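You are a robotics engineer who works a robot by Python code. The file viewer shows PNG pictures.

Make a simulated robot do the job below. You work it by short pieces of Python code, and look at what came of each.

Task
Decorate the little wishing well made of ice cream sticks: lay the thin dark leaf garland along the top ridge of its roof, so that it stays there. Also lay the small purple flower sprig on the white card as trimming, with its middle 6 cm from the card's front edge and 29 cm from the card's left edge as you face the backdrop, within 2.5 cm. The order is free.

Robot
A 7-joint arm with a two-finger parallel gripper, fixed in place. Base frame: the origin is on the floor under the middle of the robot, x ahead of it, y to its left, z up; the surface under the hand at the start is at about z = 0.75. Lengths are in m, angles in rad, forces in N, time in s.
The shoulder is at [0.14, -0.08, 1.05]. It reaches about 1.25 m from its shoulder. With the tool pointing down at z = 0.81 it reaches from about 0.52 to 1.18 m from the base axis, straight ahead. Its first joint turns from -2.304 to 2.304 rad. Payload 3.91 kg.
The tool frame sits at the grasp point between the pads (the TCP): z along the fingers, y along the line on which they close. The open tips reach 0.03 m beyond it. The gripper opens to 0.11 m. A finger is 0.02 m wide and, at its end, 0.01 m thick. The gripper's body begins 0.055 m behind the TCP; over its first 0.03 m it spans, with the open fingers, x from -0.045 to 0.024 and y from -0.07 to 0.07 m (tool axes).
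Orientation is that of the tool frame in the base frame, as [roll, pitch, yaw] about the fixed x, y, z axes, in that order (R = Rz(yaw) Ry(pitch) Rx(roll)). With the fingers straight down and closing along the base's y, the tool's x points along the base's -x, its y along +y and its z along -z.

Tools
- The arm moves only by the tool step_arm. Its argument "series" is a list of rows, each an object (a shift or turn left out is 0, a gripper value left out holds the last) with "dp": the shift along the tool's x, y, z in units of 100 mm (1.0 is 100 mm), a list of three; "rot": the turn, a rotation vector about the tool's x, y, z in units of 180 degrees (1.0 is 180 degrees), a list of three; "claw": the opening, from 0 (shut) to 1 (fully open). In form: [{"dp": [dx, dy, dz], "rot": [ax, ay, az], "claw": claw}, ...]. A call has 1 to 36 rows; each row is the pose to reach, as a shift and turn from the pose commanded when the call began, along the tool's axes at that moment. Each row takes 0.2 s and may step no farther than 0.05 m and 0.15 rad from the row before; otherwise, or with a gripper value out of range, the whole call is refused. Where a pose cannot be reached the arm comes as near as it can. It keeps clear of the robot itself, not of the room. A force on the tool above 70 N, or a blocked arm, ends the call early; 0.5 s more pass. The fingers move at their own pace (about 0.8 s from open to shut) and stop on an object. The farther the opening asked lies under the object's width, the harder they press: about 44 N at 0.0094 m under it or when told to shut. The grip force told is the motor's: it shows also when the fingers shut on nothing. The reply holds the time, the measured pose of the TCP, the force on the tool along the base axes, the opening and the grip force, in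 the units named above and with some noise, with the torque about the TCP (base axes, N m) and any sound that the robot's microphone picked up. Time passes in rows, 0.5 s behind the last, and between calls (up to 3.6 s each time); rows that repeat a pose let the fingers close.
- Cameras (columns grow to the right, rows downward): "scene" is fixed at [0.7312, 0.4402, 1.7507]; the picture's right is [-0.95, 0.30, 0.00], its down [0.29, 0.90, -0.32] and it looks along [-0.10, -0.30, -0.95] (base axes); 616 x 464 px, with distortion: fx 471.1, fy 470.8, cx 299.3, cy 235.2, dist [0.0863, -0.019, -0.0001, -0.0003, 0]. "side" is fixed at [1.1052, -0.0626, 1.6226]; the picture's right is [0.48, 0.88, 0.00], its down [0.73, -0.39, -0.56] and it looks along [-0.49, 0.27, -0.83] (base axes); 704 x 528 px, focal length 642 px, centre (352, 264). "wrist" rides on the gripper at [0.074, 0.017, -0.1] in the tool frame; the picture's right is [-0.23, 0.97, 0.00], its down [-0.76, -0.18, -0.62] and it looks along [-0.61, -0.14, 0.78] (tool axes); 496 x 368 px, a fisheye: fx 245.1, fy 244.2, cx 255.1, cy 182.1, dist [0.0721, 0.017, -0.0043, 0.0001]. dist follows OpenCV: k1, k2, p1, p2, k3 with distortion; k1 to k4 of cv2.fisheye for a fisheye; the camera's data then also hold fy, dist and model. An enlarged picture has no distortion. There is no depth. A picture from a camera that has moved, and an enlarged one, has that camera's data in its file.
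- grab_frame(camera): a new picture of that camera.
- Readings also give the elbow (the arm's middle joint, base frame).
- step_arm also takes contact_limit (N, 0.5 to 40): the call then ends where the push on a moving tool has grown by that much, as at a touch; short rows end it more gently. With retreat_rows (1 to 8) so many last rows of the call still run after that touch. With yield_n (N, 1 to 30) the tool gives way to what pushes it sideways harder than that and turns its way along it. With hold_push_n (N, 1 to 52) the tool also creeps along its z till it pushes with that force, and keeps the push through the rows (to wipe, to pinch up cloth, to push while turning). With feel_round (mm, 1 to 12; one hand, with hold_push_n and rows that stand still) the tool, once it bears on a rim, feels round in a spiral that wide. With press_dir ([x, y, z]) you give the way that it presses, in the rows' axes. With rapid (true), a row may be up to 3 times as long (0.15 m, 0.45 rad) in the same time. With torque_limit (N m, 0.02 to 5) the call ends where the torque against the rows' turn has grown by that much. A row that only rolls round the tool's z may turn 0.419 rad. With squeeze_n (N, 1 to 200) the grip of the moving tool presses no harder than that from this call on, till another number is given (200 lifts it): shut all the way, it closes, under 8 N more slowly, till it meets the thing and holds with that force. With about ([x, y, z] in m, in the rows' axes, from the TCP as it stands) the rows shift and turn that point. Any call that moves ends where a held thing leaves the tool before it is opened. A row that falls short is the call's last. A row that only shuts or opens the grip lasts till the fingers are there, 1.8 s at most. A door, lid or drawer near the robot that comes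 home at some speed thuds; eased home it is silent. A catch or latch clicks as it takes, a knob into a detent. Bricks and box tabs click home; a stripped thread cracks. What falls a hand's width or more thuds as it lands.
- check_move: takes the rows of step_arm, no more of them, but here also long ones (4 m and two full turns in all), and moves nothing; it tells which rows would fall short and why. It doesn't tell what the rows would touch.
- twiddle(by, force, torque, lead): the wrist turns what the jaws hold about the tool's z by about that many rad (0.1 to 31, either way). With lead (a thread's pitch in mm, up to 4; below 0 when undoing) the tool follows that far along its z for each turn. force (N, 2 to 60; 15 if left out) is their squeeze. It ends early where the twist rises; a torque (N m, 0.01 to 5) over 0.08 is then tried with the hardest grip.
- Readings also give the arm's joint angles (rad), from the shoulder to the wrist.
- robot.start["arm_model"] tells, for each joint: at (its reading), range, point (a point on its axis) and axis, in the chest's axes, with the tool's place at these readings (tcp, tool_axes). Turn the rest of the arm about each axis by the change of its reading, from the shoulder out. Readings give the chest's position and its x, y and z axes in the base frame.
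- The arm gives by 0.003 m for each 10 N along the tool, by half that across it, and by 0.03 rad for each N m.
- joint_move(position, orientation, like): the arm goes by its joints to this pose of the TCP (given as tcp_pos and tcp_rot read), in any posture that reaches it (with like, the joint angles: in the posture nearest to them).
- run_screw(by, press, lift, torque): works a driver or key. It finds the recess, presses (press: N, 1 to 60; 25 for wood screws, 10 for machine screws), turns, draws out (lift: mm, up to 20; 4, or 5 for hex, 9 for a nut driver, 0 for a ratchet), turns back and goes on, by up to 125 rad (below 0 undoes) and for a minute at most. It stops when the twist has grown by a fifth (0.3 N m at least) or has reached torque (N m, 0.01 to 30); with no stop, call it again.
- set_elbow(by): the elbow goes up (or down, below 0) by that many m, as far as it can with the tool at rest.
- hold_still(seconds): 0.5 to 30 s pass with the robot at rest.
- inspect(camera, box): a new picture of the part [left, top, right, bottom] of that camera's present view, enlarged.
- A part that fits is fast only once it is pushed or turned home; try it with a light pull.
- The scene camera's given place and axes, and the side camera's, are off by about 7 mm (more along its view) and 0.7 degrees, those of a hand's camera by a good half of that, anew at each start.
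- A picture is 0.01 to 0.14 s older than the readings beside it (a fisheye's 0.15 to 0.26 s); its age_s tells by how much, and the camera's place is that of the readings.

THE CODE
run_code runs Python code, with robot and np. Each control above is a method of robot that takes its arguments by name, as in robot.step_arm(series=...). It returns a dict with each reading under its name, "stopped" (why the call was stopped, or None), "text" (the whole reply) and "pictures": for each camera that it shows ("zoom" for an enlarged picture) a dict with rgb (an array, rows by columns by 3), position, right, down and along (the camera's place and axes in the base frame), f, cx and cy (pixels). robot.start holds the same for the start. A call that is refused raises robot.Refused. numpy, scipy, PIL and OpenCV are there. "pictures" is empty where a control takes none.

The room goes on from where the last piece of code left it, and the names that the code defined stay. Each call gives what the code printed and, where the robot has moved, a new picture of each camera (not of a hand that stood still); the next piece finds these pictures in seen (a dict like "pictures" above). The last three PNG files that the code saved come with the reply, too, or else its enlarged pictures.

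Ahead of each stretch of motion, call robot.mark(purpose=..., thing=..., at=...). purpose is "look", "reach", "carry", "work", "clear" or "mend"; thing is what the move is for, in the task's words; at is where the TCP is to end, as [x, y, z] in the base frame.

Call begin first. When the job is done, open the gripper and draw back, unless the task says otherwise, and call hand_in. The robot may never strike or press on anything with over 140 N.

Request:
begin()

```text
The code runs in /workdir/runs/start0.
clock: 0.0
tcp_pos: [0.5933, 0.2594, 1.1555]
tcp_rot: [-3.141, 0.0, 3.14]
force: [-0.2, 0.6, -0.2]
wrist_torque: [-0.01, 0.03, 0.03]
grip_width: 0.1098
gripper_force: 0.2
joint angles: [-0.639, 0.131, 0.005, 1.981, -0.002, 1.03, 0.644]
elbow: [0.2315, -0.0126, 1.5788]
chest position: [0.1397, -0.0004, 1.0491]
chest axes: [[1.0, 0.0, 0.0], [0.0, 1.0, 0.0], [0.0, 0.0, 1.0]]
at 0 s; pictures: scene, wrist, side
```

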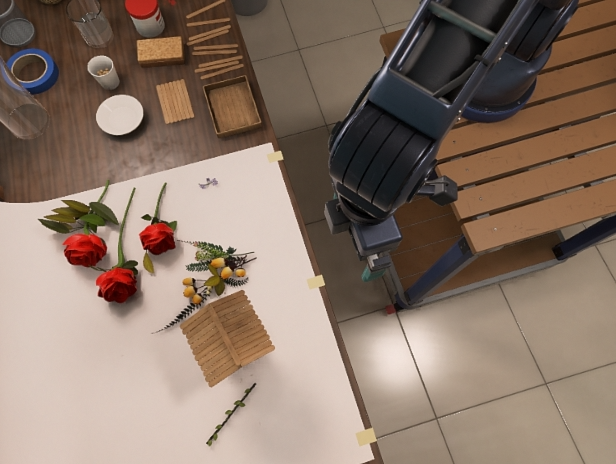

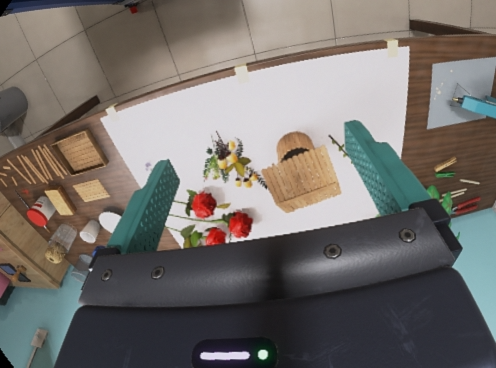

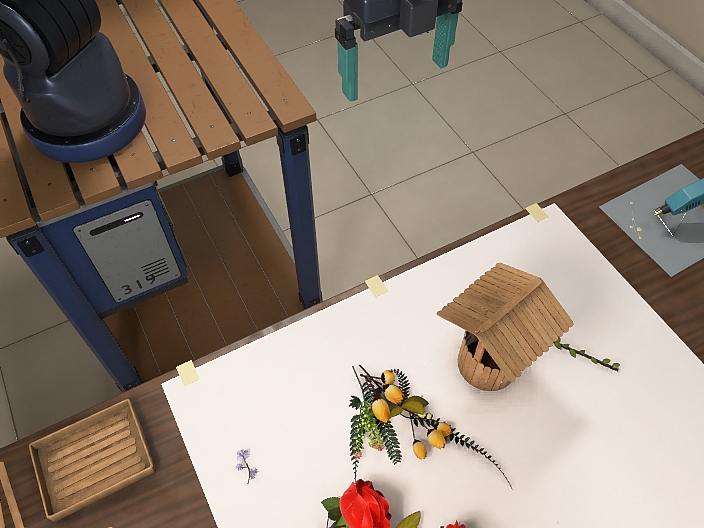

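```python
import numpy as np, cv2
from PIL import Image
S=robot.start
print({k:v for k,v in S.items() if k not in('pictures','text')})
for c,p in S['pictures'].items():
    print(c,{k:v for k,v in p.items() if k!='rgb'})
def save(p,n): Image.fromarray(p['rgb']).save(n)
z1=robot.inspect(camera='scene',box=[165,270,305,400])['pictures']['zoom']; save(z1,'z1.png')
z2=robot.inspect(camera='scene',box=[180,365,290,460])['pictures']['zoom']; save(z2,'z2.png')
z3=robot.inspect(camera='side',box=[420,240,640,405])['pictures']['zoom']; save(z3,'z3.png')
for p in (z1,z2,z3): print(p['rgb'].shape,{k:v for k,v in p.items() if k!='rgb'})
```

```text
{'stopped': None, 'clock': 0.0, 'tcp_pos': [0.5933, 0.2594, 1.1555], 'tcp_rot': [-3.141, 0.0, 3.14], 'force': [-0.2, 0.6, -0.2], 'wrist_torque': [-0.01, 0.03, 0.03], 'grip_width': 0.1098, 'gripper_force': 0.2, 'joint angles': [-0.639, 0.131, 0.005, 1.981, -0.002, 1.03, 0.644], 'elbow': [0.2315, -0.0126, 1.5788], 'chest position': [0.1397, -0.0004, 1.0491], 'chest axes': [[1.0, 0.0, 0.0], [0.0, 1.0, 0.0], [0.0, 0.0, 1.0]], 'arm_model': {'at': [-0.63862, 0.1309, 0.00576, 1.98147, -0.00105, 1.02905, 0.64472], 'range': [[-2.25147, 2.25147], [-1.46608, 2.05949], [-2.56563, 2.56563], [0.03491, 2.56563], [-2.86234, 2.86234], [-2.00713, 2.00713], [-3.00197, 3.00197]], 'point': [[0.0, -0.08, -0.1698], [0.0, -0.08, 0.0002], [0.0169, -0.0674, 0.161], [0.0919, -0.0114, 0.5306], [0.2197, 0.0847, 0.4864], [0.4522, 0.2595, 0.3114], [0.4522, 0.2595, 0.2414]], 'axis': [[0.0, 0.0, -1.0], [-0.5961, 0.8029, 0.0], [0.1048, 0.0778, 0.9914], [-0.6007, 0.7995, 0.0007], [0.6849, 0.515, -0.5155], [-0.6011, 0.7992, -0.0001], [0.0002, 0.0, -1.0]], 'slides': [False, False, False, False, False, False, False], 'tcp': [0.4522, 0.2595, 0.1064], 'tool_axes': [[-1.0, -0.0001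, -0.0002], [-0.0001, 1.0, 0.0], [0.0002, 0.0, -1.0]]}}
scene {'position': array([0.7312, 0.4402, 1.7507]), 'right': array([-0.9536,  0.301 ,  0.    ]), 'down': array([ 0.2853,  0.9038, -0.3189]), 'along': array([-0.096 , -0.3041, -0.9478]), 'f': 471.1, 'cx': 299.3, 'cy': 235.2, 'fy': 470.8, 'dist': array([ 0.0863, -0.019 , -0.0001, -0.0003,  0.    ]), 'model': 'radial', 'age_s': 0.045}
wrist {'position': array([0.5165, 0.2764, 1.2561]), 'right': array([2.261e-01, 9.741e-01, 9.000e-04]), 'down': array([ 0.7618, -0.1774,  0.6231]), 'along': array([ 0.6071, -0.1401, -0.7822]), 'f': 245.1, 'cx': 255.1, 'cy': 182.1, 'fy': 244.2, 'dist': array([ 0.0721,  0.017 , -0.0043,  0.0001]), 'model': 'fisheye', 'age_s': 0.244}
side {'position': array([ 1.1052, -0.0626,  1.6226]), 'right': array([0.4759, 0.8795, 0.    ]), 'down': array([ 0.7299, -0.3949, -0.5579]), 'along': array([-0.4907,  0.2655, -0.8299]), 'f': 641.7, 'cx': 352.0, 'cy': 264.0, 'age_s': 0.02}
(462, 616, 3) {'position': array([0.7312, 0.4402, 1.7507]), 'right': array([-0.9536,  0.301 ,  0.    ]), 'down': array([ 0.2853,  0.9038, -0.3189]), 'along': array([-0.096 , -0.3041, -0.9478]), 'f': 1691.1, 'cx': 536.9, 'cy': -124.1, 'age_s': 0.045}
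(462, 616, 3) {'position': array([0.7312, 0.4402, 1.7507]), 'right': array([-0.9536,  0.301 ,  0.    ]), 'down': array([ 0.2853,  0.9038, -0.3189]), 'along': array([-0.096 , -0.3041, -0.9478]), 'f': 2349.6, 'cx': 624.6, 'cy': -640.4, 'age_s': 0.045}
(528, 704, 3) {'position': array([ 1.1052, -0.0626,  1.6226]), 'right': array([0.4759, 0.8795, 0.    ]), 'down': array([ 0.7299, -0.3949, -0.5579]), 'along': array([-0.4907,  0.2655, -0.8299]), 'f': 2053.3, 'cx': -217.6, 'cy': 76.8, 'age_s': 0.02}
at 0 s; pictures: z1.png, z2.png, z3.png
```

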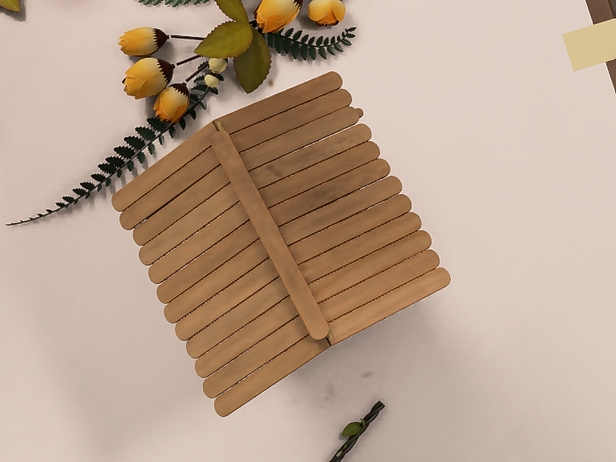

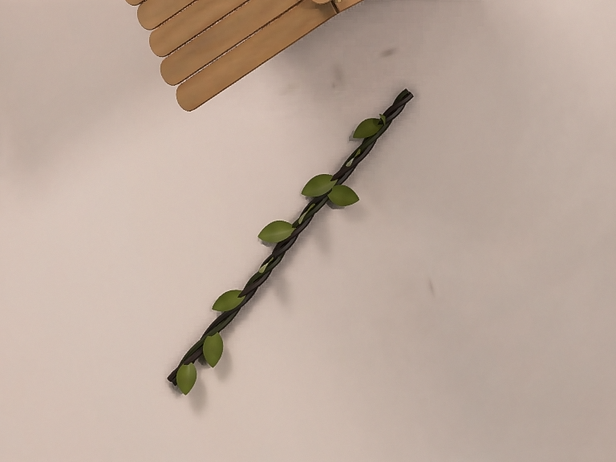

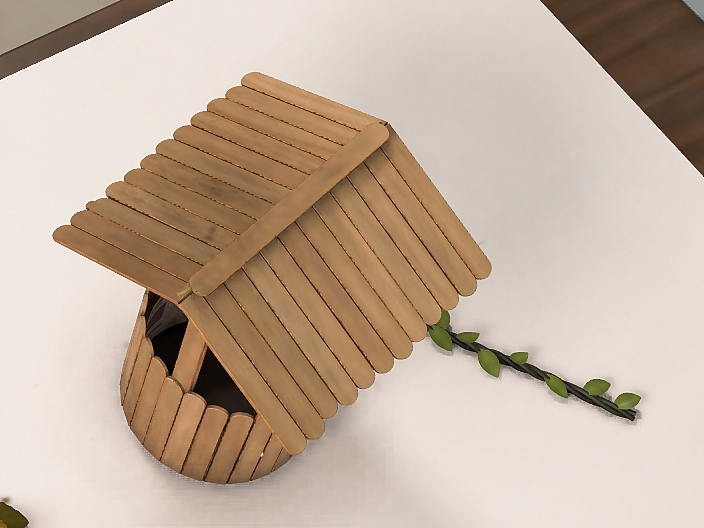

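```python
def zoom(cam,box,n=None):
    p=robot.inspect(camera=cam,box=box)['pictures']['zoom']
    if n: save(p,n)
    return p
z4=zoom('scene',[170,155,250,215],'z4.png')
z5=zoom('side',[200,430,294,500],'z5.png')
z6=zoom('wrist',[90,20,420,267],'z6.png')
for p in (z4,z5,z6): print(p['rgb'].shape,{k:v for k,v in p.items() if k!='rgb'})
```

```text
(462, 616, 3) {'position': array([0.7312, 0.4402, 1.7507]), 'right': array([-0.9536,  0.301 ,  0.    ]), 'down': array([ 0.2853,  0.9038, -0.3189]), 'along': array([-0.096 , -0.3041, -0.9478]), 'f': 3636.4, 'cx': 993.1, 'cy': 616.9, 'age_s': 0.045}
(528, 704, 3) {'position': array([ 1.1052, -0.0626,  1.6226]), 'right': array([0.4759, 0.8795, 0.    ]), 'down': array([ 0.7299, -0.3949, -0.5579]), 'along': array([-0.4907,  0.2655, -0.8299]), 'f': 4805.6, 'cx': 1138.4, 'cy': -1241.4, 'age_s': 0.02}
(496, 496, 3) {'position': array([0.5165, 0.2764, 1.2561]), 'right': array([2.261e-01, 9.741e-01, 9.000e-04]), 'down': array([ 0.7618, -0.1774,  0.6231]), 'along': array([ 0.6071, -0.1401, -0.7822]), 'f': 283.6, 'cx': 247.9, 'cy': 312.2, 'age_s': 0.244}
at 0 s; pictures: z4.png, z5.png, z6.png
```

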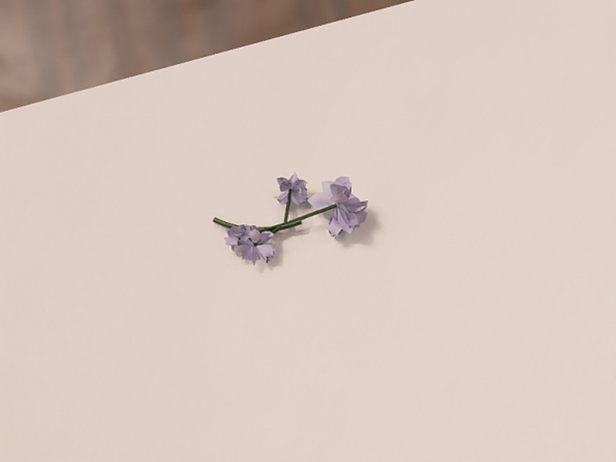

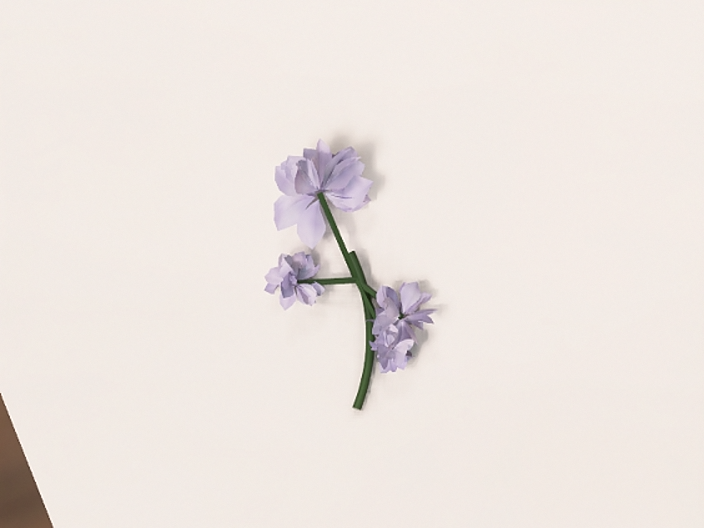

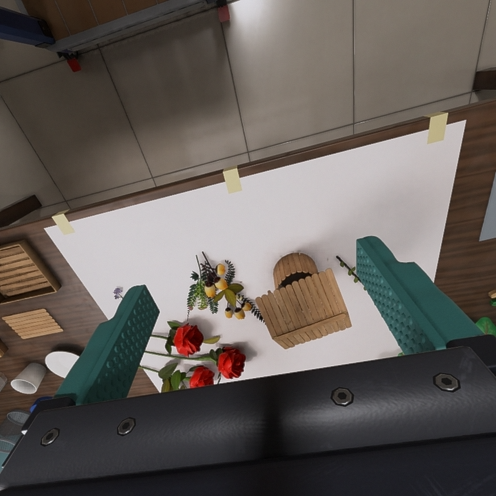

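```python
def ray(p,uv):
    u,v=uv
    fx=p['f']; fy=p.get('fy',fx)
    K=np.array([[fx,0,p['cx']],[0,fy,p['cy']],[0,0,1.]])
    m=p.get('model')
    pt=np.array([[[u,v]]],float)
    if m=='fisheye': x,y=cv2.fisheye.undistortPoints(pt,K,np.array(p['dist'],float))[0,0]
    elif m=='radial': x,y=cv2.undistortPoints(pt,K,np.array(p['dist'],float))[0,0]
    else: x,y=(u-p['cx'])/fx,(v-p['cy'])/fy
    d=x*np.array(p['right'])+y*np.array(p['down'])+np.array(p['along'])
    return np.array(p['position'],float),d/np.linalg.norm(d)
def onz(p,uv,z):
    o,d=ray(p,uv); return o+d*(z-o[2])/d[2]
def tri(*obs):
    A=np.zeros((3,3));b=np.zeros(3);R=[ray(p,uv) for p,uv in obs]
    for o,d in R:
        M=np.eye(3)-np.outer(d,d);A+=M;b+=M@o
    X=np.linalg.solve(A,b)
    return X,[round(float(np.linalg.norm(np.cross(X-o,d))),4) for o,d in R]
def proj(p,X):
    X=np.array(X,float)-p['position']
    c=np.array([X@p['right'],X@p['down'],X@p['along']])
    fx=p['f']; fy=p.get('fy',fx)
    K=np.array([[fx,0,p['cx']],[0,fy,p['cy']],[0,0,1.]]);m=p.get('model')
    if m=='fisheye': return cv2.fisheye.projectPoints(c.reshape(1,1,3),np.zeros(3),np.zeros(3),K,np.array(p['dist'],float))[0][0,0]
    if m=='radial': return cv2.projectPoints(c.reshape(1,1,3),np.zeros(3),np.zeros(3),K,np.array(p['dist'],float))[0][0,0]
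    return np.array([fx*c[0]/c[2]+p['cx'],fy*c[1]/c[2]+p['cy']])
np.set_printoptions(precision=4,suppress=True)
def bx(c,w,asp=0.75): return [int(c[0]-w/2),int(c[1]-w*asp/2),int(c[0]+w/2),int(c[1]+w*asp/2)]
sc=[zoom('scene',b) for b in ([235,120,315,180],[277,252,357,312],[326,403,406,463])]
sd=[zoom('side',b) for b in ([130,340,226,412],[328,250,424,322],[495,175,591,247])]
wr=[zoom('wrist',b) for b in ([78,82,138,142],[211,42,271,102],[368,18,428,78])]
for n,l in (('a',sc),('b',sd),('c',wr)):
    Image.fromarray(np.hstack([p['rgb'] for p in l])).save(n+'.png'); print([p['rgb'].shape for p in l])
print({k:v for k,v in wr[0].items() if k!='rgb'})
```

```text
[(462, 616, 3), (462, 616, 3), (462, 616, 3)]
[(528, 704, 3), (528, 704, 3), (528, 704, 3)]
[(496, 496, 3), (496, 496, 3), (496, 496, 3)]
{'position': array([0.5165, 0.2764, 1.2561]), 'right': array([0.2261, 0.9741, 0.0009]), 'down': array([ 0.7618, -0.1774,  0.6231]), 'along': array([ 0.6071, -0.1401, -0.7822]), 'f': 1350.0, 'cx': 1186.3, 'cy': 703.3, 'age_s': 0.244}
at 0 s; pictures: a.png, c.png
```

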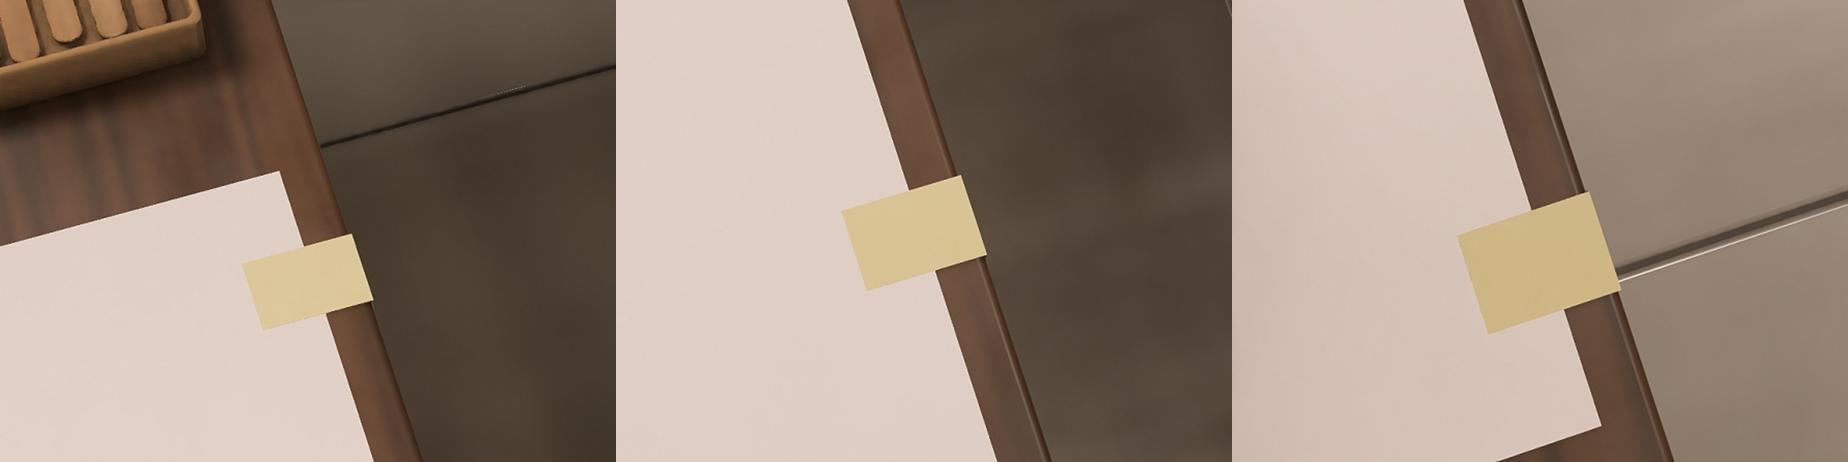

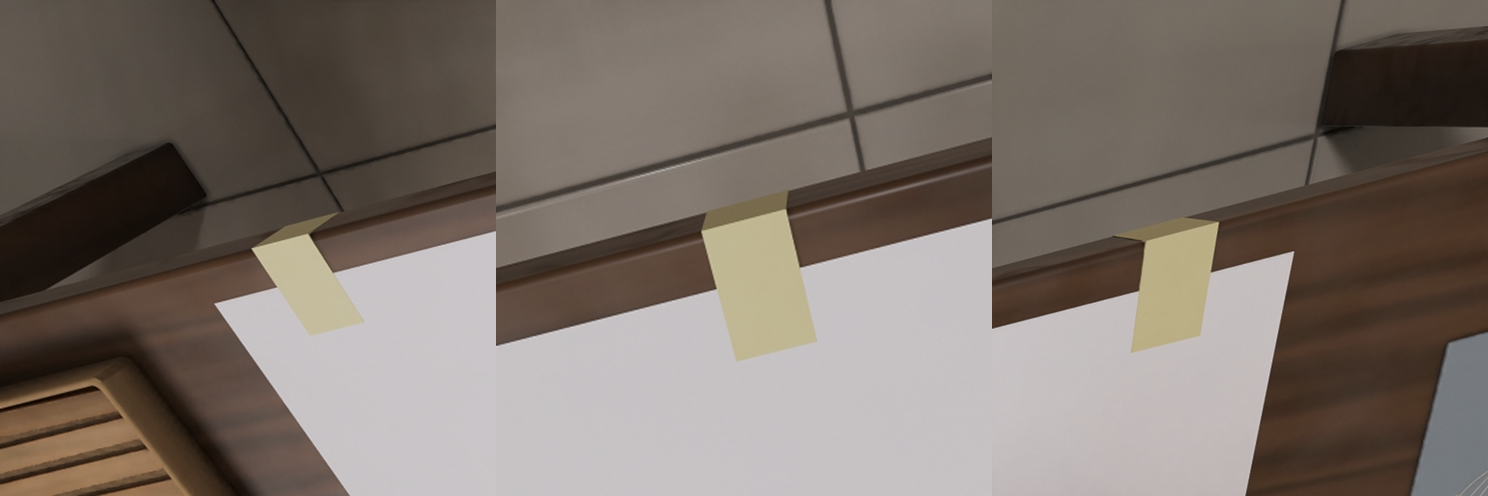

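```python
for i,p in enumerate(sd): save(p,f'sd{i}.png')
```

```text
at 0 s; pictures: sd0.png, sd1.png, sd2.png
```

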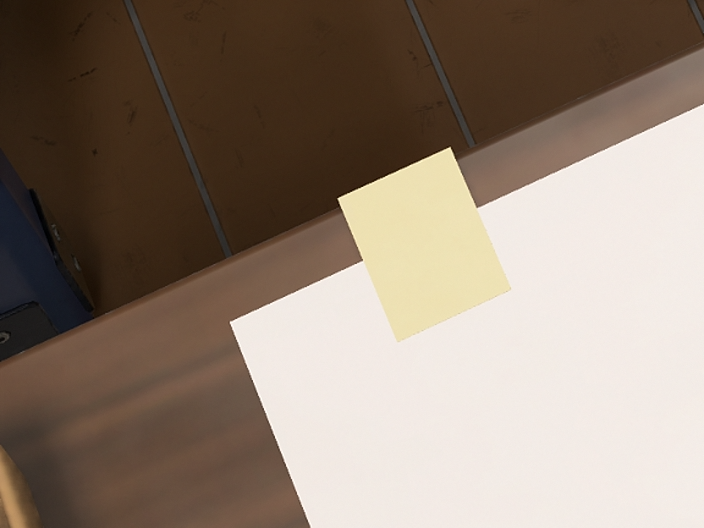

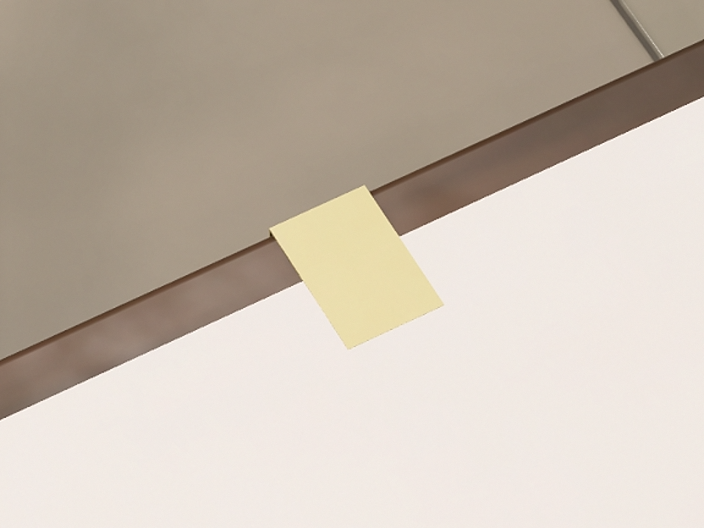

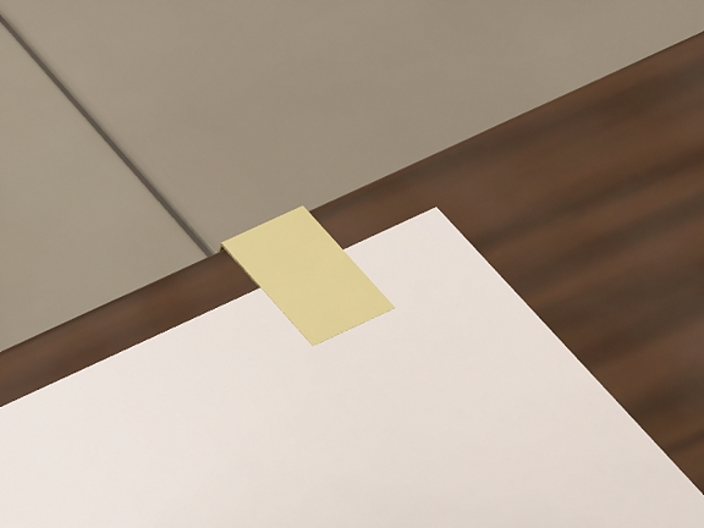

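```python
OBS={} # name -> list of (camname,pic,uv)
def add(n,c,p,uv): OBS.setdefault(n,[]).append((c,p,np.array(uv,float)))
def add3(n,i,a,b,c):
    add(n,'scene',sc[i],(a[0]-616*i,a[1])); add(n,'side',sd[i],b); add(n,'wrist',wr[i],(c[0]-496*i,c[1]))
add3('cR',0,(279.5,171),(230,322),(214.5,303.5))
add3('t0_in_r',0,(242,264),(398,342),(310,335.5))
add3('t0_in_l',0,(263,330),(511,289.5),(365,322))
add3('t0_out_r',0,(352,233.5),(338,198.5),(252,248))
add3('t0_out_l',0,(373.5,299.5),(450.5,147.5),(308,234))
add3('t1_in_r',1,(841.5,211),(348.5,349.5),(736,361))
add3('t1_in_l',1,(867,290.5),(443.5,305.5),(817,341))
add3('t1_out_r',1,(961,175),(270,228.5),(702,231))
add3('t1_out_l',1,(987,254),(365,185),(786,209.5))
add3('t2_in_r',2,(1457,236),(313,346),(1131,352.5))
add3('t2_in_l',2,(1488,334.5),(395,308),(1200.5,335.5))
add3('t2_out_r',2,(1589,191.5),(222,243),(1145,240.5))
add3('t2_out_l',2,(1621,290),(303.5,206),(1218.5,222))
add3('cL',2,(1601.5,425.5),(436.5,207),(1294,251.5))
add('ridgeR','scene',z1,(215.5,121)); add('ridgeR','side',z3,(180,303))
add('ridgeL','scene',z1,(331,346)); add('ridgeL','side',z3,(387,121))
add('gFar','scene',z2,(171,381)); add('gFar','side',z3,(634,417))
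add('sprigEnd','scene',z4,(214,220)); add('sprigEnd','side',z5,(357,408))
add('sprigFl','scene',z4,(336,206)); add('sprigFl','side',z5,(320,194))
add('sprigTop','scene',z4,(301,222.5)); add('sprigTop','side',z5,(351,252))
for n,o in OBS.items(): print(n,*tri(*[(p,uv) for c,p,uv in o]))
f1=zoom('side',[320,0,480,120],'f1.png'); f2=zoom('scene',[320,215,420,290],'f2.png'); f3=zoom('wrist',[250,115,360,225],'f3.png')
```

```text
cR [ 0.6303 -0.131   0.7448] [0.0084, 0.0085, 0.0074]
t0_in_r [ 0.6504 -0.1031  0.7447] [0.0082, 0.0086, 0.0073]
t0_in_l [ 0.6505 -0.0793  0.7443] [0.0081, 0.0084, 0.0071]
t0_out_r [ 0.6148 -0.1031  0.7445] [0.0081, 0.0086, 0.0074]
t0_out_l [ 0.615  -0.0791  0.7445] [0.0081, 0.0086, 0.0074]
t1_in_r [0.6513 0.2171 0.7392] [0.0064, 0.0083, 0.0064]
t1_in_l [0.6514 0.2413 0.7385] [0.0064, 0.0081, 0.0061]
t1_out_r [0.6154 0.2173 0.7388] [0.0064, 0.0084, 0.0066]
t1_out_l [0.6155 0.2415 0.7385] [0.0063, 0.0084, 0.0064]
t2_in_r [0.6521 0.5427 0.7336] [0.0057, 0.0074, 0.0028]
t2_in_l [0.6522 0.5672 0.7336] [0.0057, 0.0072, 0.0023]
t2_out_r [0.6158 0.5431 0.7324] [0.0055, 0.0077, 0.0032]
t2_out_l [0.616  0.5678 0.7325] [0.0056, 0.0075, 0.0027]
cL [0.6318 0.5961 0.7328] [0.0057, 0.0073, 0.0023]
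ridgeR [0.8441 0.2486 0.9067] [0.0068, 0.0068]
ridgeL [0.8168 0.371  0.9094] [0.0059, 0.0059]
gFar [0.9346 0.4727 0.7408] [0.0073, 0.0073]
sprigEnd [ 0.8222 -0.0778  0.7294] [0.0063, 0.0063]
sprigFl [ 0.7849 -0.0683  0.735 ] [0.0062, 0.0062]
sprigTop [ 0.7966 -0.0675  0.7324] [0.0062, 0.0062]
at 0 s; pictures: f1.png, f2.png, f3.png
```

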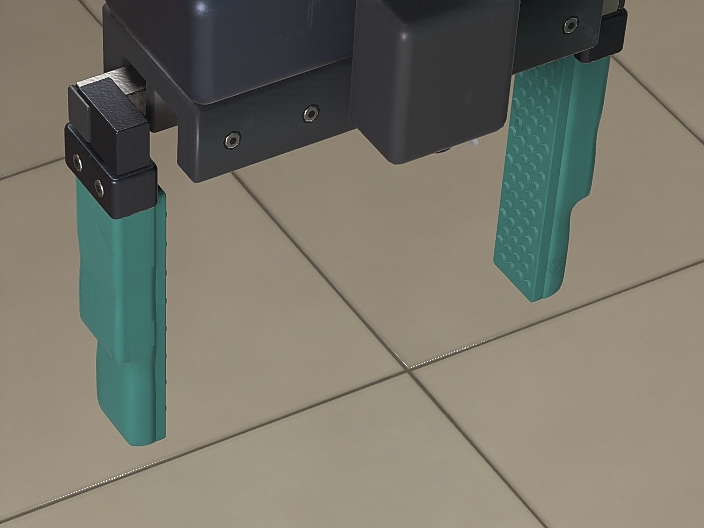

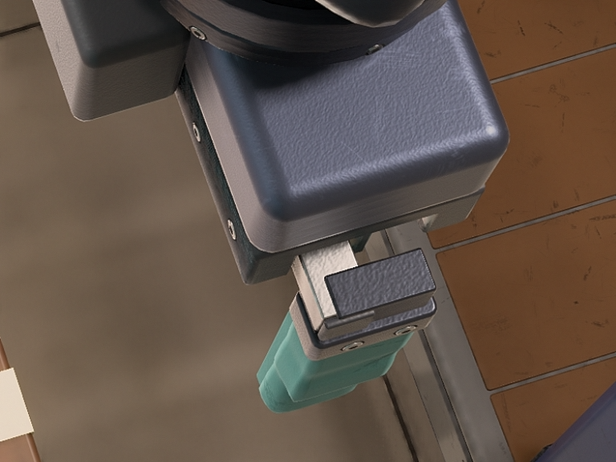

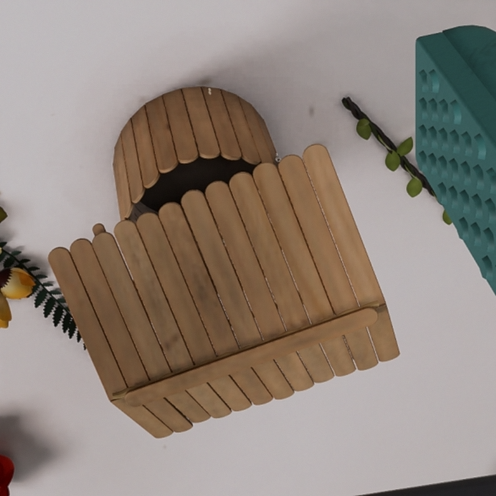

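```python
from scipy.spatial.transform import Rotation as Rot
from scipy.optimize import least_squares
add('ridgeR','wrist',f3,(110,398)); add('ridgeL','wrist',f3,(386,305))
add('gNear','wrist',f3,(345,99)); add('gNear','scene',z2,(409,92))
# eave tips (centres of the rounded stick ends)
add('eFR','scene',z1,(342,78)); add('eFR','side',z3,(55,231)); add('eFR','wrist',f3,(56,248))
add('eFL','scene',z1,(449.5,274)); add('eFL','side',z3,(243,76)); add('eFL','wrist',f3,(314,144))
add('eBR','scene',z1,(112,205)); add('eBR','side',z3,(301,454))
add('eBL','scene',z1,(217,414)); add('eBL','side',z3,(487,277))
T0=np.array(S['tcp_pos']); R0=Rot.from_euler('xyz',S['tcp_rot']).as_matrix()
for nm,t in (('L+x',(-.01,.055,.03)),('L-x',(.01,.055,.03)),('R+x',(-.01,-.055,.03)),('R-x',(.01,-.055,.03))):
    X=T0+R0@np.array(t); print(nm,proj(f1,X),proj(f2,X),proj(f3,X))
print('floor',onz(f1,(409,370),0),onz(wr[1],(852-496,113),0),onz(wr[0],(319,174),0),onz(wr[2],(1316-992,135),0))
P=S['pictures']
for uv in [(438,418),(546,383),(499,282),(299,49),(383,27)]: print('scene',uv,onz(P['scene'],uv,0))
for uv in [(413,84),(474,153),(526,42),(372,195),(590,108),(648,78),(342,113)]: print('side',uv,onz(P['side'],uv,0))
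```

```text
L+x [485.7789 276.967 ] [253.777  346.3672] [411.7789 152.5213]
L-x [446.5166 234.6097] [338.4602 320.1811] [412.5068  24.6985]
R+x [124.941  409.0311] [ 93.8289 -91.1376] [-295.4005  288.1207]
R-x [ 88.9224 363.2489] [ 174.7928 -114.8024] [-350.9908  183.8498]
floor [-0.4612  1.0451  0.    ] [0.7117 0.2329 0.    ] [ 0.716  -0.5752  0.    ] [0.7079 1.0358 0.    ]
scene (438, 418) [0.3007 0.6489 0.    ]
scene (546, 383) [-0.0976  0.6503  0.    ]
scene (499, 282) [-0.1028  0.2796  0.    ]
scene (299, 49) [ 0.2913 -0.9573  0.    ]
scene (383, 27) [-0.1048 -0.9533  0.    ]
side (413, 84) [-0.4615  1.0455  0.    ]
side (474, 153) [-0.0596  1.0459  0.    ]
side (526, 42) [-0.4595  1.5694  0.    ]
side (372, 195) [-0.0631  0.6442  0.    ]
side (590, 108) [-0.0438  1.5446  0.    ]
side (648, 78) [-0.0671  1.8452  0.    ]
side (342, 113) [-0.4506  0.738   0.    ]
at 0 s; pictures: none, as the robot has not moved
```

```python
FL=[('scene',(438,418)),('scene',(546,383)),('scene',(299,49)),('side',(413,84)),('side',(474,153)),('side',(372,195)),('side',(566,113)),('side',(502,49))]
flp=[]
for c,uv in FL:
    p=zoom(c,bx(uv,64)); flp.append(p)
tiles=[]
for p in flp:
    h,w=p['rgb'].shape[:2]; tiles.append(p['rgb'][h//2-150:h//2+150,w//2-150:w//2+150]); print(w//2-150,h//2-150)
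Image.fromarray(np.vstack([np.hstack(tiles[:4]),np.hstack(tiles[4:])])).save('fl.png')
```

```text
158 81
158 81
158 81
202 114
202 114
202 114
202 114
202 114
at 0 s; pictures: fl.png
```

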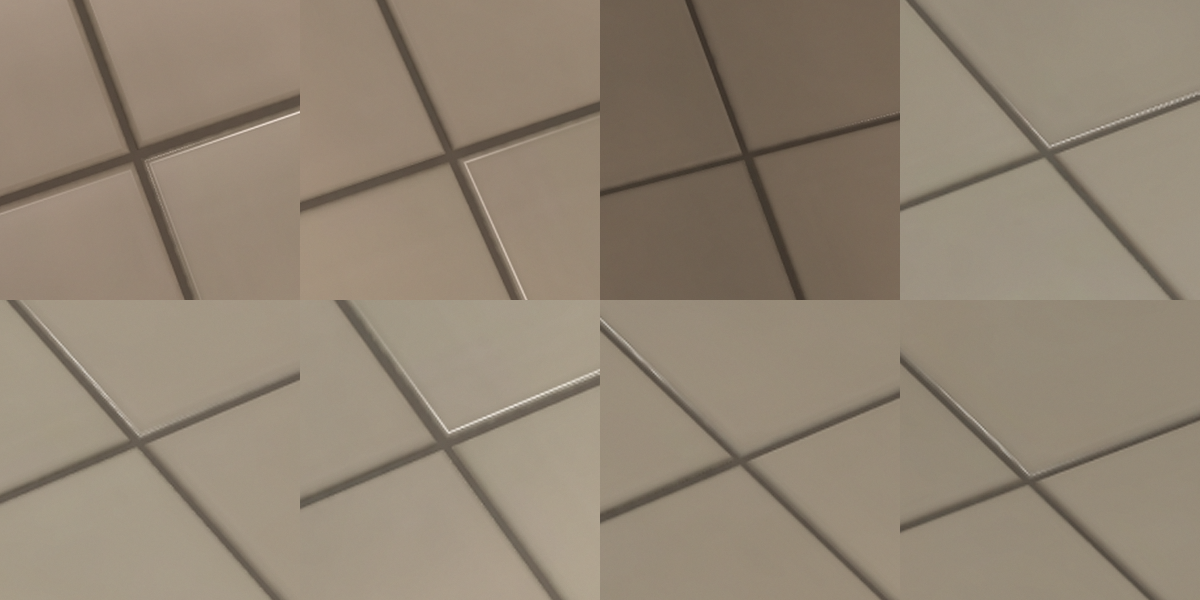

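```python
uvs=[(137+158,156+81),(151+158,155+81),(147+158,156+81),(148+202,152+114),(137+202,141+114),(146+202,142+114),(140+202,160+114),(130+202,181+114)]
FLO=[(c,p,np.array(uv,float)) for (c,_),p,uv in zip(FL,flp,uvs)]
FLO+=[('wrist',wr[1],np.array((852-496,113.))),('wrist',wr[0],np.array((319,174.))),('wrist',wr[2],np.array((1316-992,135.)))]
FLI=[]
for c,p,uv in FLO:
    X=onz(p,uv,0); ij=(round((X[0]-0.31)/0.4),round((X[1]-0.24)/0.4)); FLI.append(ij); print(c,X,ij)
KN=[('side',f1,np.array((531,302.)),T0+R0@np.array((-.01,.055,.03)),0.0012),
    ('side',f1,np.array((494,261.)),T0+R0@np.array((.01,.055,.03)),0.0012),
    ('side',f1,np.array((165,437.)),T0+R0@np.array((-.01,-.055,.03)),0.0012),
    ('wrist',f3,np.array((416,39.)),T0+R0@np.array((.01,.055,.03)),0.001),
    ('wrist',f3,np.array((416,165.)),T0+R0@np.array((-.01,.055,.03)),0.001)]
CAL={c:np.zeros(6) for c in ('scene','side','wrist')}
def axes(p): return np.array([p['right'],p['down'],p['along']],float).T
def cor(c,p,cal=None):
    k=(cal or CAL)[c]; A=axes(p); q=dict(p)
    q['position']=np.array(p['position'])+A@k[:3]
    B=A@Rot.from_rotvec(k[3:]).as_matrix()
    q['right'],q['down'],q['along']=B.T
    return q
FLAT=lambda n: n[0]=='t' or n in('cR','cL')
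PT={}
def bundle(zt_prior=None,verbose=True):
    global CAL,ZT
    names=[n for n in OBS if len(OBS[n])>1]
    pre=lambda c,p,uv:(c,np.array(p['position'],float),axes(p),np.linalg.solve(axes(p),ray(p,uv)[1]))
    O={n:[pre(*o) for o in OBS[n]] for n in names}; F=[pre(*o) for o in FLO]; Kk=[pre(*o[:3]) for o in KN]
    x0=np.r_[np.zeros(18),0.75,0.31,0.24,0.4,0,np.concatenate([tri(*[(p,uv) for c,p,uv in OBS[n]])[0] for n in names])]
    def res(x,rep=False):
        cal={c:x[6*i:6*i+6] for i,c in enumerate(('scene','side','wrist'))}
        Rm={c:Rot.from_rotvec(k[3:]).as_matrix() for c,k in cal.items()}
        def e(o,X):
            c,pos,A,d=o; v=Rm[c].T@(A.T@(X-pos)-cal[c][:3]); return np.cross(v,d),np.linalg.norm(v)
        r=[]
        for c in cal:
            s=0.55 if c=='wrist' else 1
            r+=list(cal[c]/(s*np.array([.004,.004,.007,.008,.008,.008])))
        for i,n in enumerate(names):
            X=x[23+3*i:26+3*i]; es=[]
            for o in O[n]:
                v,L=e(o,X); r+=list(v/((0.00015+0.0003*L)*(3 if n[0] in 'e' else 1))); es.append(round(1000*np.linalg.norm(v),1))
            if FLAT(n): r.append((X[2]-x[18])/0.0003)
            if rep: 
                PT[n]=X.copy()
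                if verbose: print(n,X,[float(a) for a in es])
        for o,ij in zip(F,FLI):
            a=x[22]; g=np.array(ij)*x[21]
            X=np.array([x[19]+g[0]-a*g[1],x[20]+g[1]+a*g[0],0]); v,L=e(o,X); r+=list(v/0.002)
            if rep and verbose: print('floor',round(1000*np.linalg.norm(v),1),end='; ')
        for o,k in zip(Kk,KN):
            v,L=e(o,k[3]); r+=list(v/k[4])
            if rep and verbose: print('known',k[0],round(1000*np.linalg.norm(v),1),end='; ')
        if zt_prior: r.append((x[18]-zt_prior[0])/zt_prior[1])
        return np.array(r)
    s=least_squares(res,x0,loss='soft_l1',x_scale=0.01); res(s.x,True)
    CAL={c:s.x[6*i:6*i+6] for i,c in enumerate(('scene','side','wrist'))}; ZT=s.x[18]
    print('\n',CAL,s.x[18:23],s.cost)
bundle()
```

```text
scene [0.3059 0.6491 0.    ] (0, 1)
scene [-0.0965  0.6518  0.    ] (-1, 1)
scene [ 0.2938 -0.9539  0.    ] (0, -3)
side [-0.461   1.0444 -0.    ] (-2, 2)
side [-0.0648  1.0445  0.    ] (-1, 2)
side [-0.0664  0.6447  0.    ] (-1, 1)
side [-0.0627  1.4453  0.    ] (-1, 3)
side [-0.4589  1.4438  0.    ] (-2, 3)
wrist [0.7117 0.2329 0.    ] (1, 0)
wrist [ 0.716  -0.5752  0.    ] (1, -2)
wrist [0.7079 1.0358 0.    ] (1, 2)
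cR [ 0.627  -0.1344  0.7492] [0.1, 0.1, 0.0]
t0_in_r [ 0.6469 -0.1064  0.7492] [0.1, 0.1, 0.1]
t0_in_l [ 0.6469 -0.0825  0.7492] [0.1, 0.1, 0.1]
t0_out_r [ 0.6115 -0.1065  0.7492] [0.1, 0.1, 0.1]
t0_out_l [ 0.6116 -0.0826  0.7492] [0.1, 0.1, 0.0]
t1_in_r [0.6459 0.2128 0.7492] [0.1, 0.1, 0.1]
t1_in_l [0.6459 0.2368 0.7492] [0.0, 0.1, 0.1]
t1_out_r [0.6106 0.2128 0.7492] [0.2, 0.0, 0.0]
t1_out_l [0.6106 0.2368 0.7492] [0.2, 0.1, 0.1]
t2_in_r [0.6451 0.532  0.7492] [0.1, 0.0, 0.0]
t2_in_l [0.6451 0.556  0.7492] [0.2, 0.2, 0.1]
t2_out_r [0.6096 0.5318 0.7491] [0.1, 0.3, 0.2]
t2_out_l [0.6097 0.5559 0.7492] [0.0, 0.1, 0.0]
cL [0.625  0.5838 0.7492] [0.0, 0.1, 0.1]
ridgeR [0.8381 0.2425 0.9163] [0.2, 0.9, 0.2]
ridgeL [0.8099 0.3638 0.9185] [0.3, 0.3, 0.1]
gFar [0.9244 0.4652 0.7516] [0.1, 0.1]
sprigEnd [ 0.8199 -0.0788  0.7498] [0.1, 0.1]
sprigFl [ 0.7832 -0.0699  0.7551] [0.1, 0.1]
sprigTop [ 0.7947 -0.069   0.7525] [0.1, 0.1]
gNear [0.8066 0.3879 0.751 ] [0.1, 0.2]
eFR [0.7742 0.2317 0.8835] [0.5, 0.6, 0.3]
eFL [0.7474 0.3449 0.8841] [0.3, 0.8, 0.5]
eBR [0.9028 0.2615 0.8834] [0.1, 0.1]
eBL [0.875  0.3756 0.8815] [0.4, 0.4]
floor 0.7; floor 0.5; floor 0.3; floor 0.3; floor 0.5; floor 0.3; floor 0.5; floor 0.3; floor 0.8; floor 0.8; floor 0.7; known side 0.2; known side 0.7; known side 1.0; known wrist 0.3; known wrist 0.3; 
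 {'scene': array([ 0.0021, -0.0029, -0.0011,  0.0036, -0.0053, -0.0102]), 'side': array([-0.0032, -0.0013,  0.0046,  0.0086, -0.0102, -0.003 ]), 'wrist': array([-0.0003, -0.0012,  0.0002,  0.0044, -0.0003,  0.0021])} [0.7492 0.3032 0.233  0.4022 0.0029] 9.402978961508607
at 0 s; pictures: none, as the robot has not moved
```

```python
r1=zoom('scene',[178,298,278,373],'r1.png'); r2=zoom('side',[462,270,558,342],'r2.png'); r3=zoom('side',[545,325,635,392],'r3.png')
```

```text
at 0 s; pictures: r1.png, r2.png, r3.png
```

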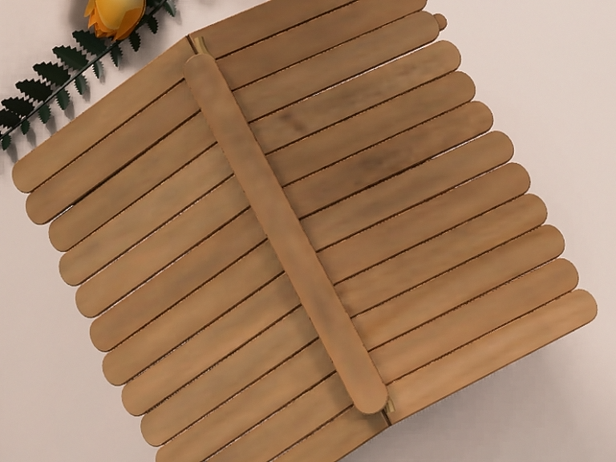

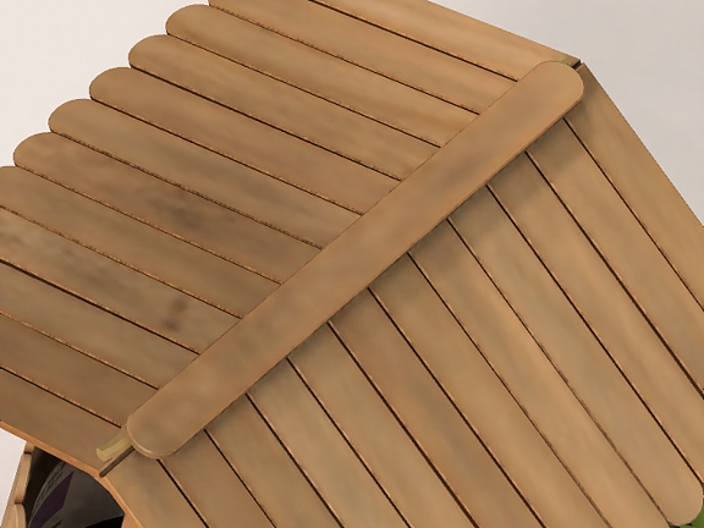

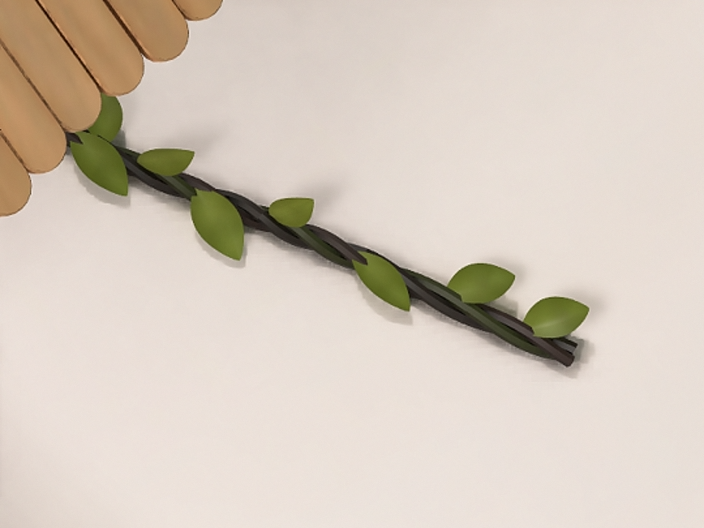

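```python
def ctri(*o): return tri(*[(cor(c,p),uv) for c,p,uv in o])
def cz(c,p,uv,z): return onz(cor(c,p),uv,z)
A,e=ctri(('scene',r1,(202,71)),('side',r2,(156,429))); print(A,e)
B,e=ctri(('scene',r1,(369.5,396)),('side',r2,(555,86))); print(B,e)
RM=(A+B)/2; rd=(B-A)/np.linalg.norm(B-A); print('ridge',RM,rd,np.degrees(np.arctan2(rd[1],rd[0])),np.linalg.norm(B-A))
def draw(c,p,pts,n=None,col=(255,0,0),im=None,sc_=1):
    if im is None: im=cv2.resize(p['rgb'],None,fx=sc_,fy=sc_,interpolation=cv2.INTER_CUBIC)
    q=cor(c,p)
    for X in pts:
        u=(proj(q,X))*sc_
        if np.all(np.abs(u)<5000): cv2.circle(im,(int(round(u[0])),int(round(u[1]))),1,col,-1)
    if n: Image.fromarray(im).save(n)
    return im
def stick(A,B,w=0.0055):
    d=(B-A)/np.linalg.norm(B-A); n=np.cross([0,0,1],d)
    pts=[A+(B-A)*t+s*w*n for t in np.linspace(0,1,15) for s in(-1,1)]
    for a in np.linspace(0,np.pi,7): pts+=[A+w*(n*np.cos(a)-d*np.sin(a)),B+w*(n*np.cos(a)+d*np.sin(a))]
    return pts
draw('scene',r1,stick(A,B),'o1.png');draw('side',r2,stick(A,B),'o2.png');draw('wrist',f3,stick(A,B),'o3.png')
G=[cz('scene',z2,uv,0.752) for uv in [(409,92),(386,118),(352,160),(308,213),(265,268),(228,314),(195,351),(171,381)]]
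for g in G: print(g)
gd=G[-1]-G[0]; print(np.linalg.norm(gd),np.degrees(np.arctan2(gd[1],gd[0])),(G[0]+G[-1])/2)
for uv,z in [((357,408),.751),((368,340),.751),((361,281),.752),((351,252),.7525),((320,140),.756),((275,215),.756),((372,190),.755),((265,285),.756),((436,312),.755),((395,372),.755)]: print(uv,cz('side',z5,uv,z))
```

```text
[0.8369 0.2541 0.9201] [0.0001, 0.0001]
[0.8134 0.355  0.9204] [0.0001, 0.0001]
ridge [0.8252 0.3045 0.9203] [-0.2263  0.9741  0.0031] 103.07936040985675 0.1036622162096223
[0.8066 0.3877 0.752 ]
[0.8182 0.3947 0.752 ]
[0.8355 0.4063 0.752 ]
[0.8574 0.4207 0.752 ]
[0.8789 0.4357 0.752 ]
[0.897  0.4479 0.752 ]
[0.9127 0.4573 0.752 ]
[0.9242 0.4651 0.752 ]
0.14080628446006938 33.34231611765847 [0.8654 0.4264 0.752 ]
(357, 408) [ 0.8202 -0.0788  0.751 ]
(368, 340) [ 0.8101 -0.0724  0.751 ]
(361, 281) [ 0.8001 -0.0695  0.752 ]
(351, 252) [ 0.7946 -0.069   0.7525]
(320, 140) [ 0.7743 -0.0661  0.756 ]
(275, 215) [ 0.7832 -0.0785  0.756 ]
(372, 190) [ 0.7869 -0.0613  0.755 ]
(265, 285) [ 0.7941 -0.0849  0.756 ]
(436, 312) [ 0.8126 -0.0597  0.755 ]
(395, 372) [ 0.8189 -0.0703  0.755 ]
at 0 s; pictures: o1.png, o2.png, o3.png
```

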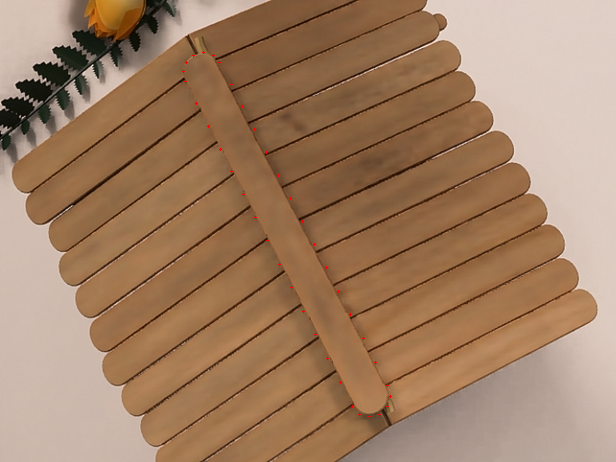

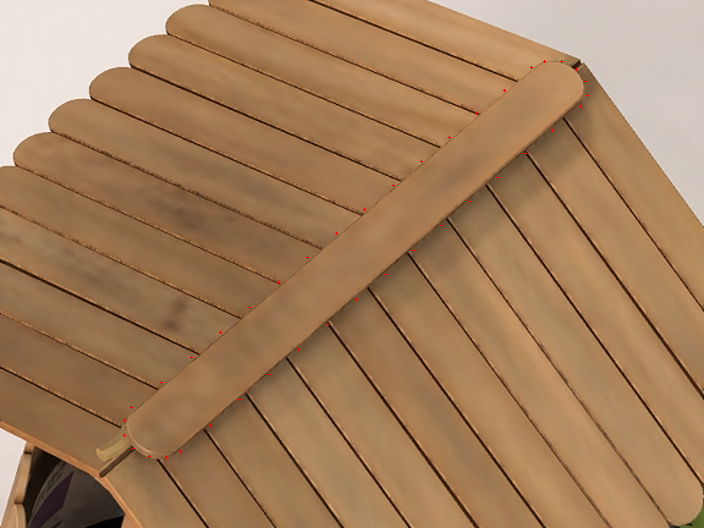

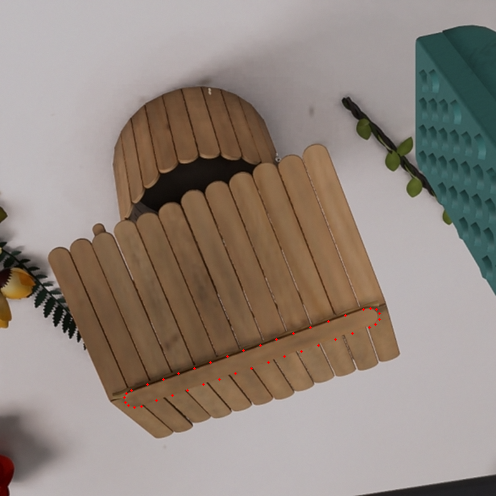

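```python
def tool(X): return R0.T@(X-T0)
def onplane(c,p,uv,n,X0):
    o,d=ray(cor(c,p),uv); n=np.array(n,float); return o+d*((X0-o)@n)/(d@n)
for uv in [(197,181),(350,130),(600,45),(232,140),(571,24)]:
    print('rail',uv,tool(onplane('side',f1,uv,(1,0,0),T0+[0.024,0,0])))
for uv in [(392,163),(505,125)]:
    print('box',uv,tool(onplane('side',f1,uv,(1,0,0),T0+[0.045,0,0])))
X,e=ctri(('side',f1,(571,24)),('scene',f2,(232,230)));print('screw',tool(X),e)
X,e=ctri(('side',f1,(505,125)),('scene',f2,(78,119)));print('boxcorner',tool(X),e)
X,e=ctri(('side',f1,(600,45)),('scene',f2,(248,284)));print('railcorner',tool(X),e)
g1=zoom('scene',[305,140,475,290],'g1.png')
# left edge of the card
print(cz('side',sd[2],(703,494),ZT),cz('side',P['side'],(703,364),ZT),PT['cL'])
```

```text
rail (197, 181) [-0.0241 -0.0553 -0.056 ]
rail (350, 130) [-0.024  -0.0146 -0.0557]
rail (600, 45) [-0.0239  0.0548 -0.0556]
rail (232, 140) [-0.0241 -0.0463 -0.0639]
rail (571, 24) [-0.0239  0.0453 -0.0643]
box (392, 163) [-0.045  -0.0161 -0.0607]
box (505, 125) [-0.045   0.0143 -0.0604]
screw [-0.024   0.0455 -0.0642] [0.0002, 0.0002]
boxcorner [-0.0447  0.0144 -0.0602] [0.0, 0.0]
railcorner [-0.0232  0.0549 -0.0554] [0.0004, 0.0004]
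[0.7218 0.5841 0.7492] [0.9751 0.5839 0.7492] [0.625  0.5838 0.7492]
at 0 s; pictures: g1.png
```

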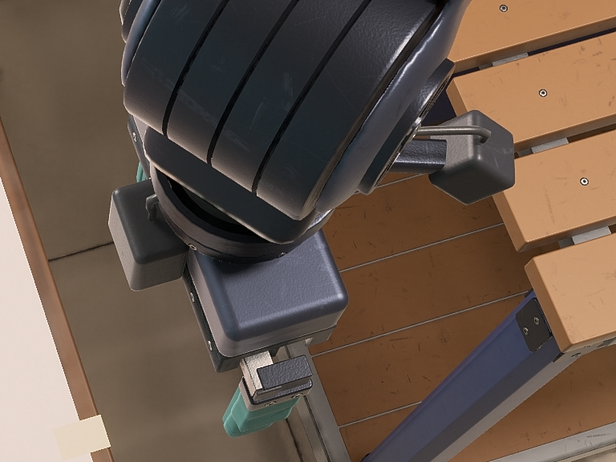

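```python
from scipy.interpolate import CubicSpline, PchipInterpolator
from scipy.spatial.transform import Slerp
CP=T0.copy(); CR=R0.copy(); CC=1.0
def Rdown(yawdeg,tilt=0):
    # yaw: direction of the tool's -x in the base; tilt: lean of the body toward that direction
    return Rot.from_euler('z',yawdeg,degrees=True).as_matrix()@Rot.from_euler('y',tilt,degrees=True).as_matrix()@np.diag([-1.,1,-1])
def bez(ctrl,s):
    p=[np.array(c,float) for c in ctrl]
    while len(p)>1: p=[(1-s)*a+s*b for a,b in zip(p[:-1],p[1:])]
    return p[0]
def plan(ctrl,R1=None,claw=None,n=12,rwin=(0,1),cwin=(0,1),ease=True):
    R1=CR if R1 is None else R1; claw=CC if claw is None else claw
    ss=np.linspace(0,1,400); pts=np.array([bez([CP]+list(ctrl),s) for s in ss])
    L=np.r_[0,np.cumsum(np.linalg.norm(np.diff(pts,axis=0),axis=1))]+np.arange(400)*1e-12
    rv=Rot.from_matrix(CR.T@R1).as_rotvec(); out=[]
    for i in range(1,n+1):
        t=i/n; s=t*t*(3-2*t) if ease else t
        p=np.array([np.interp(s*L[-1],L,pts[:,k]) for k in range(3)])
        a=np.clip((t-rwin[0])/(rwin[1]-rwin[0]),0,1); a=a*a*(3-2*a); b=np.clip((t-cwin[0])/(cwin[1]-cwin[0]),0,1)
        out.append((p,CR@Rot.from_rotvec(rv*a).as_matrix(),CC+(claw-CC)*b))
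    return out
def rows(pl): return [dict(dp=(CR.T@(p-CP)*10).tolist(),rot=(Rot.from_matrix(CR.T@R).as_rotvec()/np.pi).tolist(),claw=float(np.clip(c,0,1))) for p,R,c in pl]
def run(pl,**kw):
    global CP,CR,CC,last
    r=robot.step_arm(series=rows(pl),**kw); last=r
    CP,CR,CC=pl[-1][0].copy(),pl[-1][1].copy(),pl[-1][2]
    if r['stopped']: CP=np.array(r['tcp_pos']); CR=Rot.from_euler('xyz',r['tcp_rot']).as_matrix()
    print(r['text']); print('cmd',CP,'stopped',r['stopped'])
    return r
SG=np.array([0.7975,-0.0715,0.0])
hov=np.array([SG[0],SG[1],0.815])
pl=plan([[0.70,0.05,1.10],[SG[0],SG[1],0.98],hov],Rdown(0),claw=0.42,n=19,cwin=(0.1,0.7))
print(max(np.linalg.norm(a[0]-b[0]) for a,b in zip(pl[:-1],pl[1:])))
ck=robot.check_move(series=rows(pl)); print(ck['text'])
```

```text
0.044012918843942525
every row is in reach
at 0 s; pictures: scene, wrist, side
```

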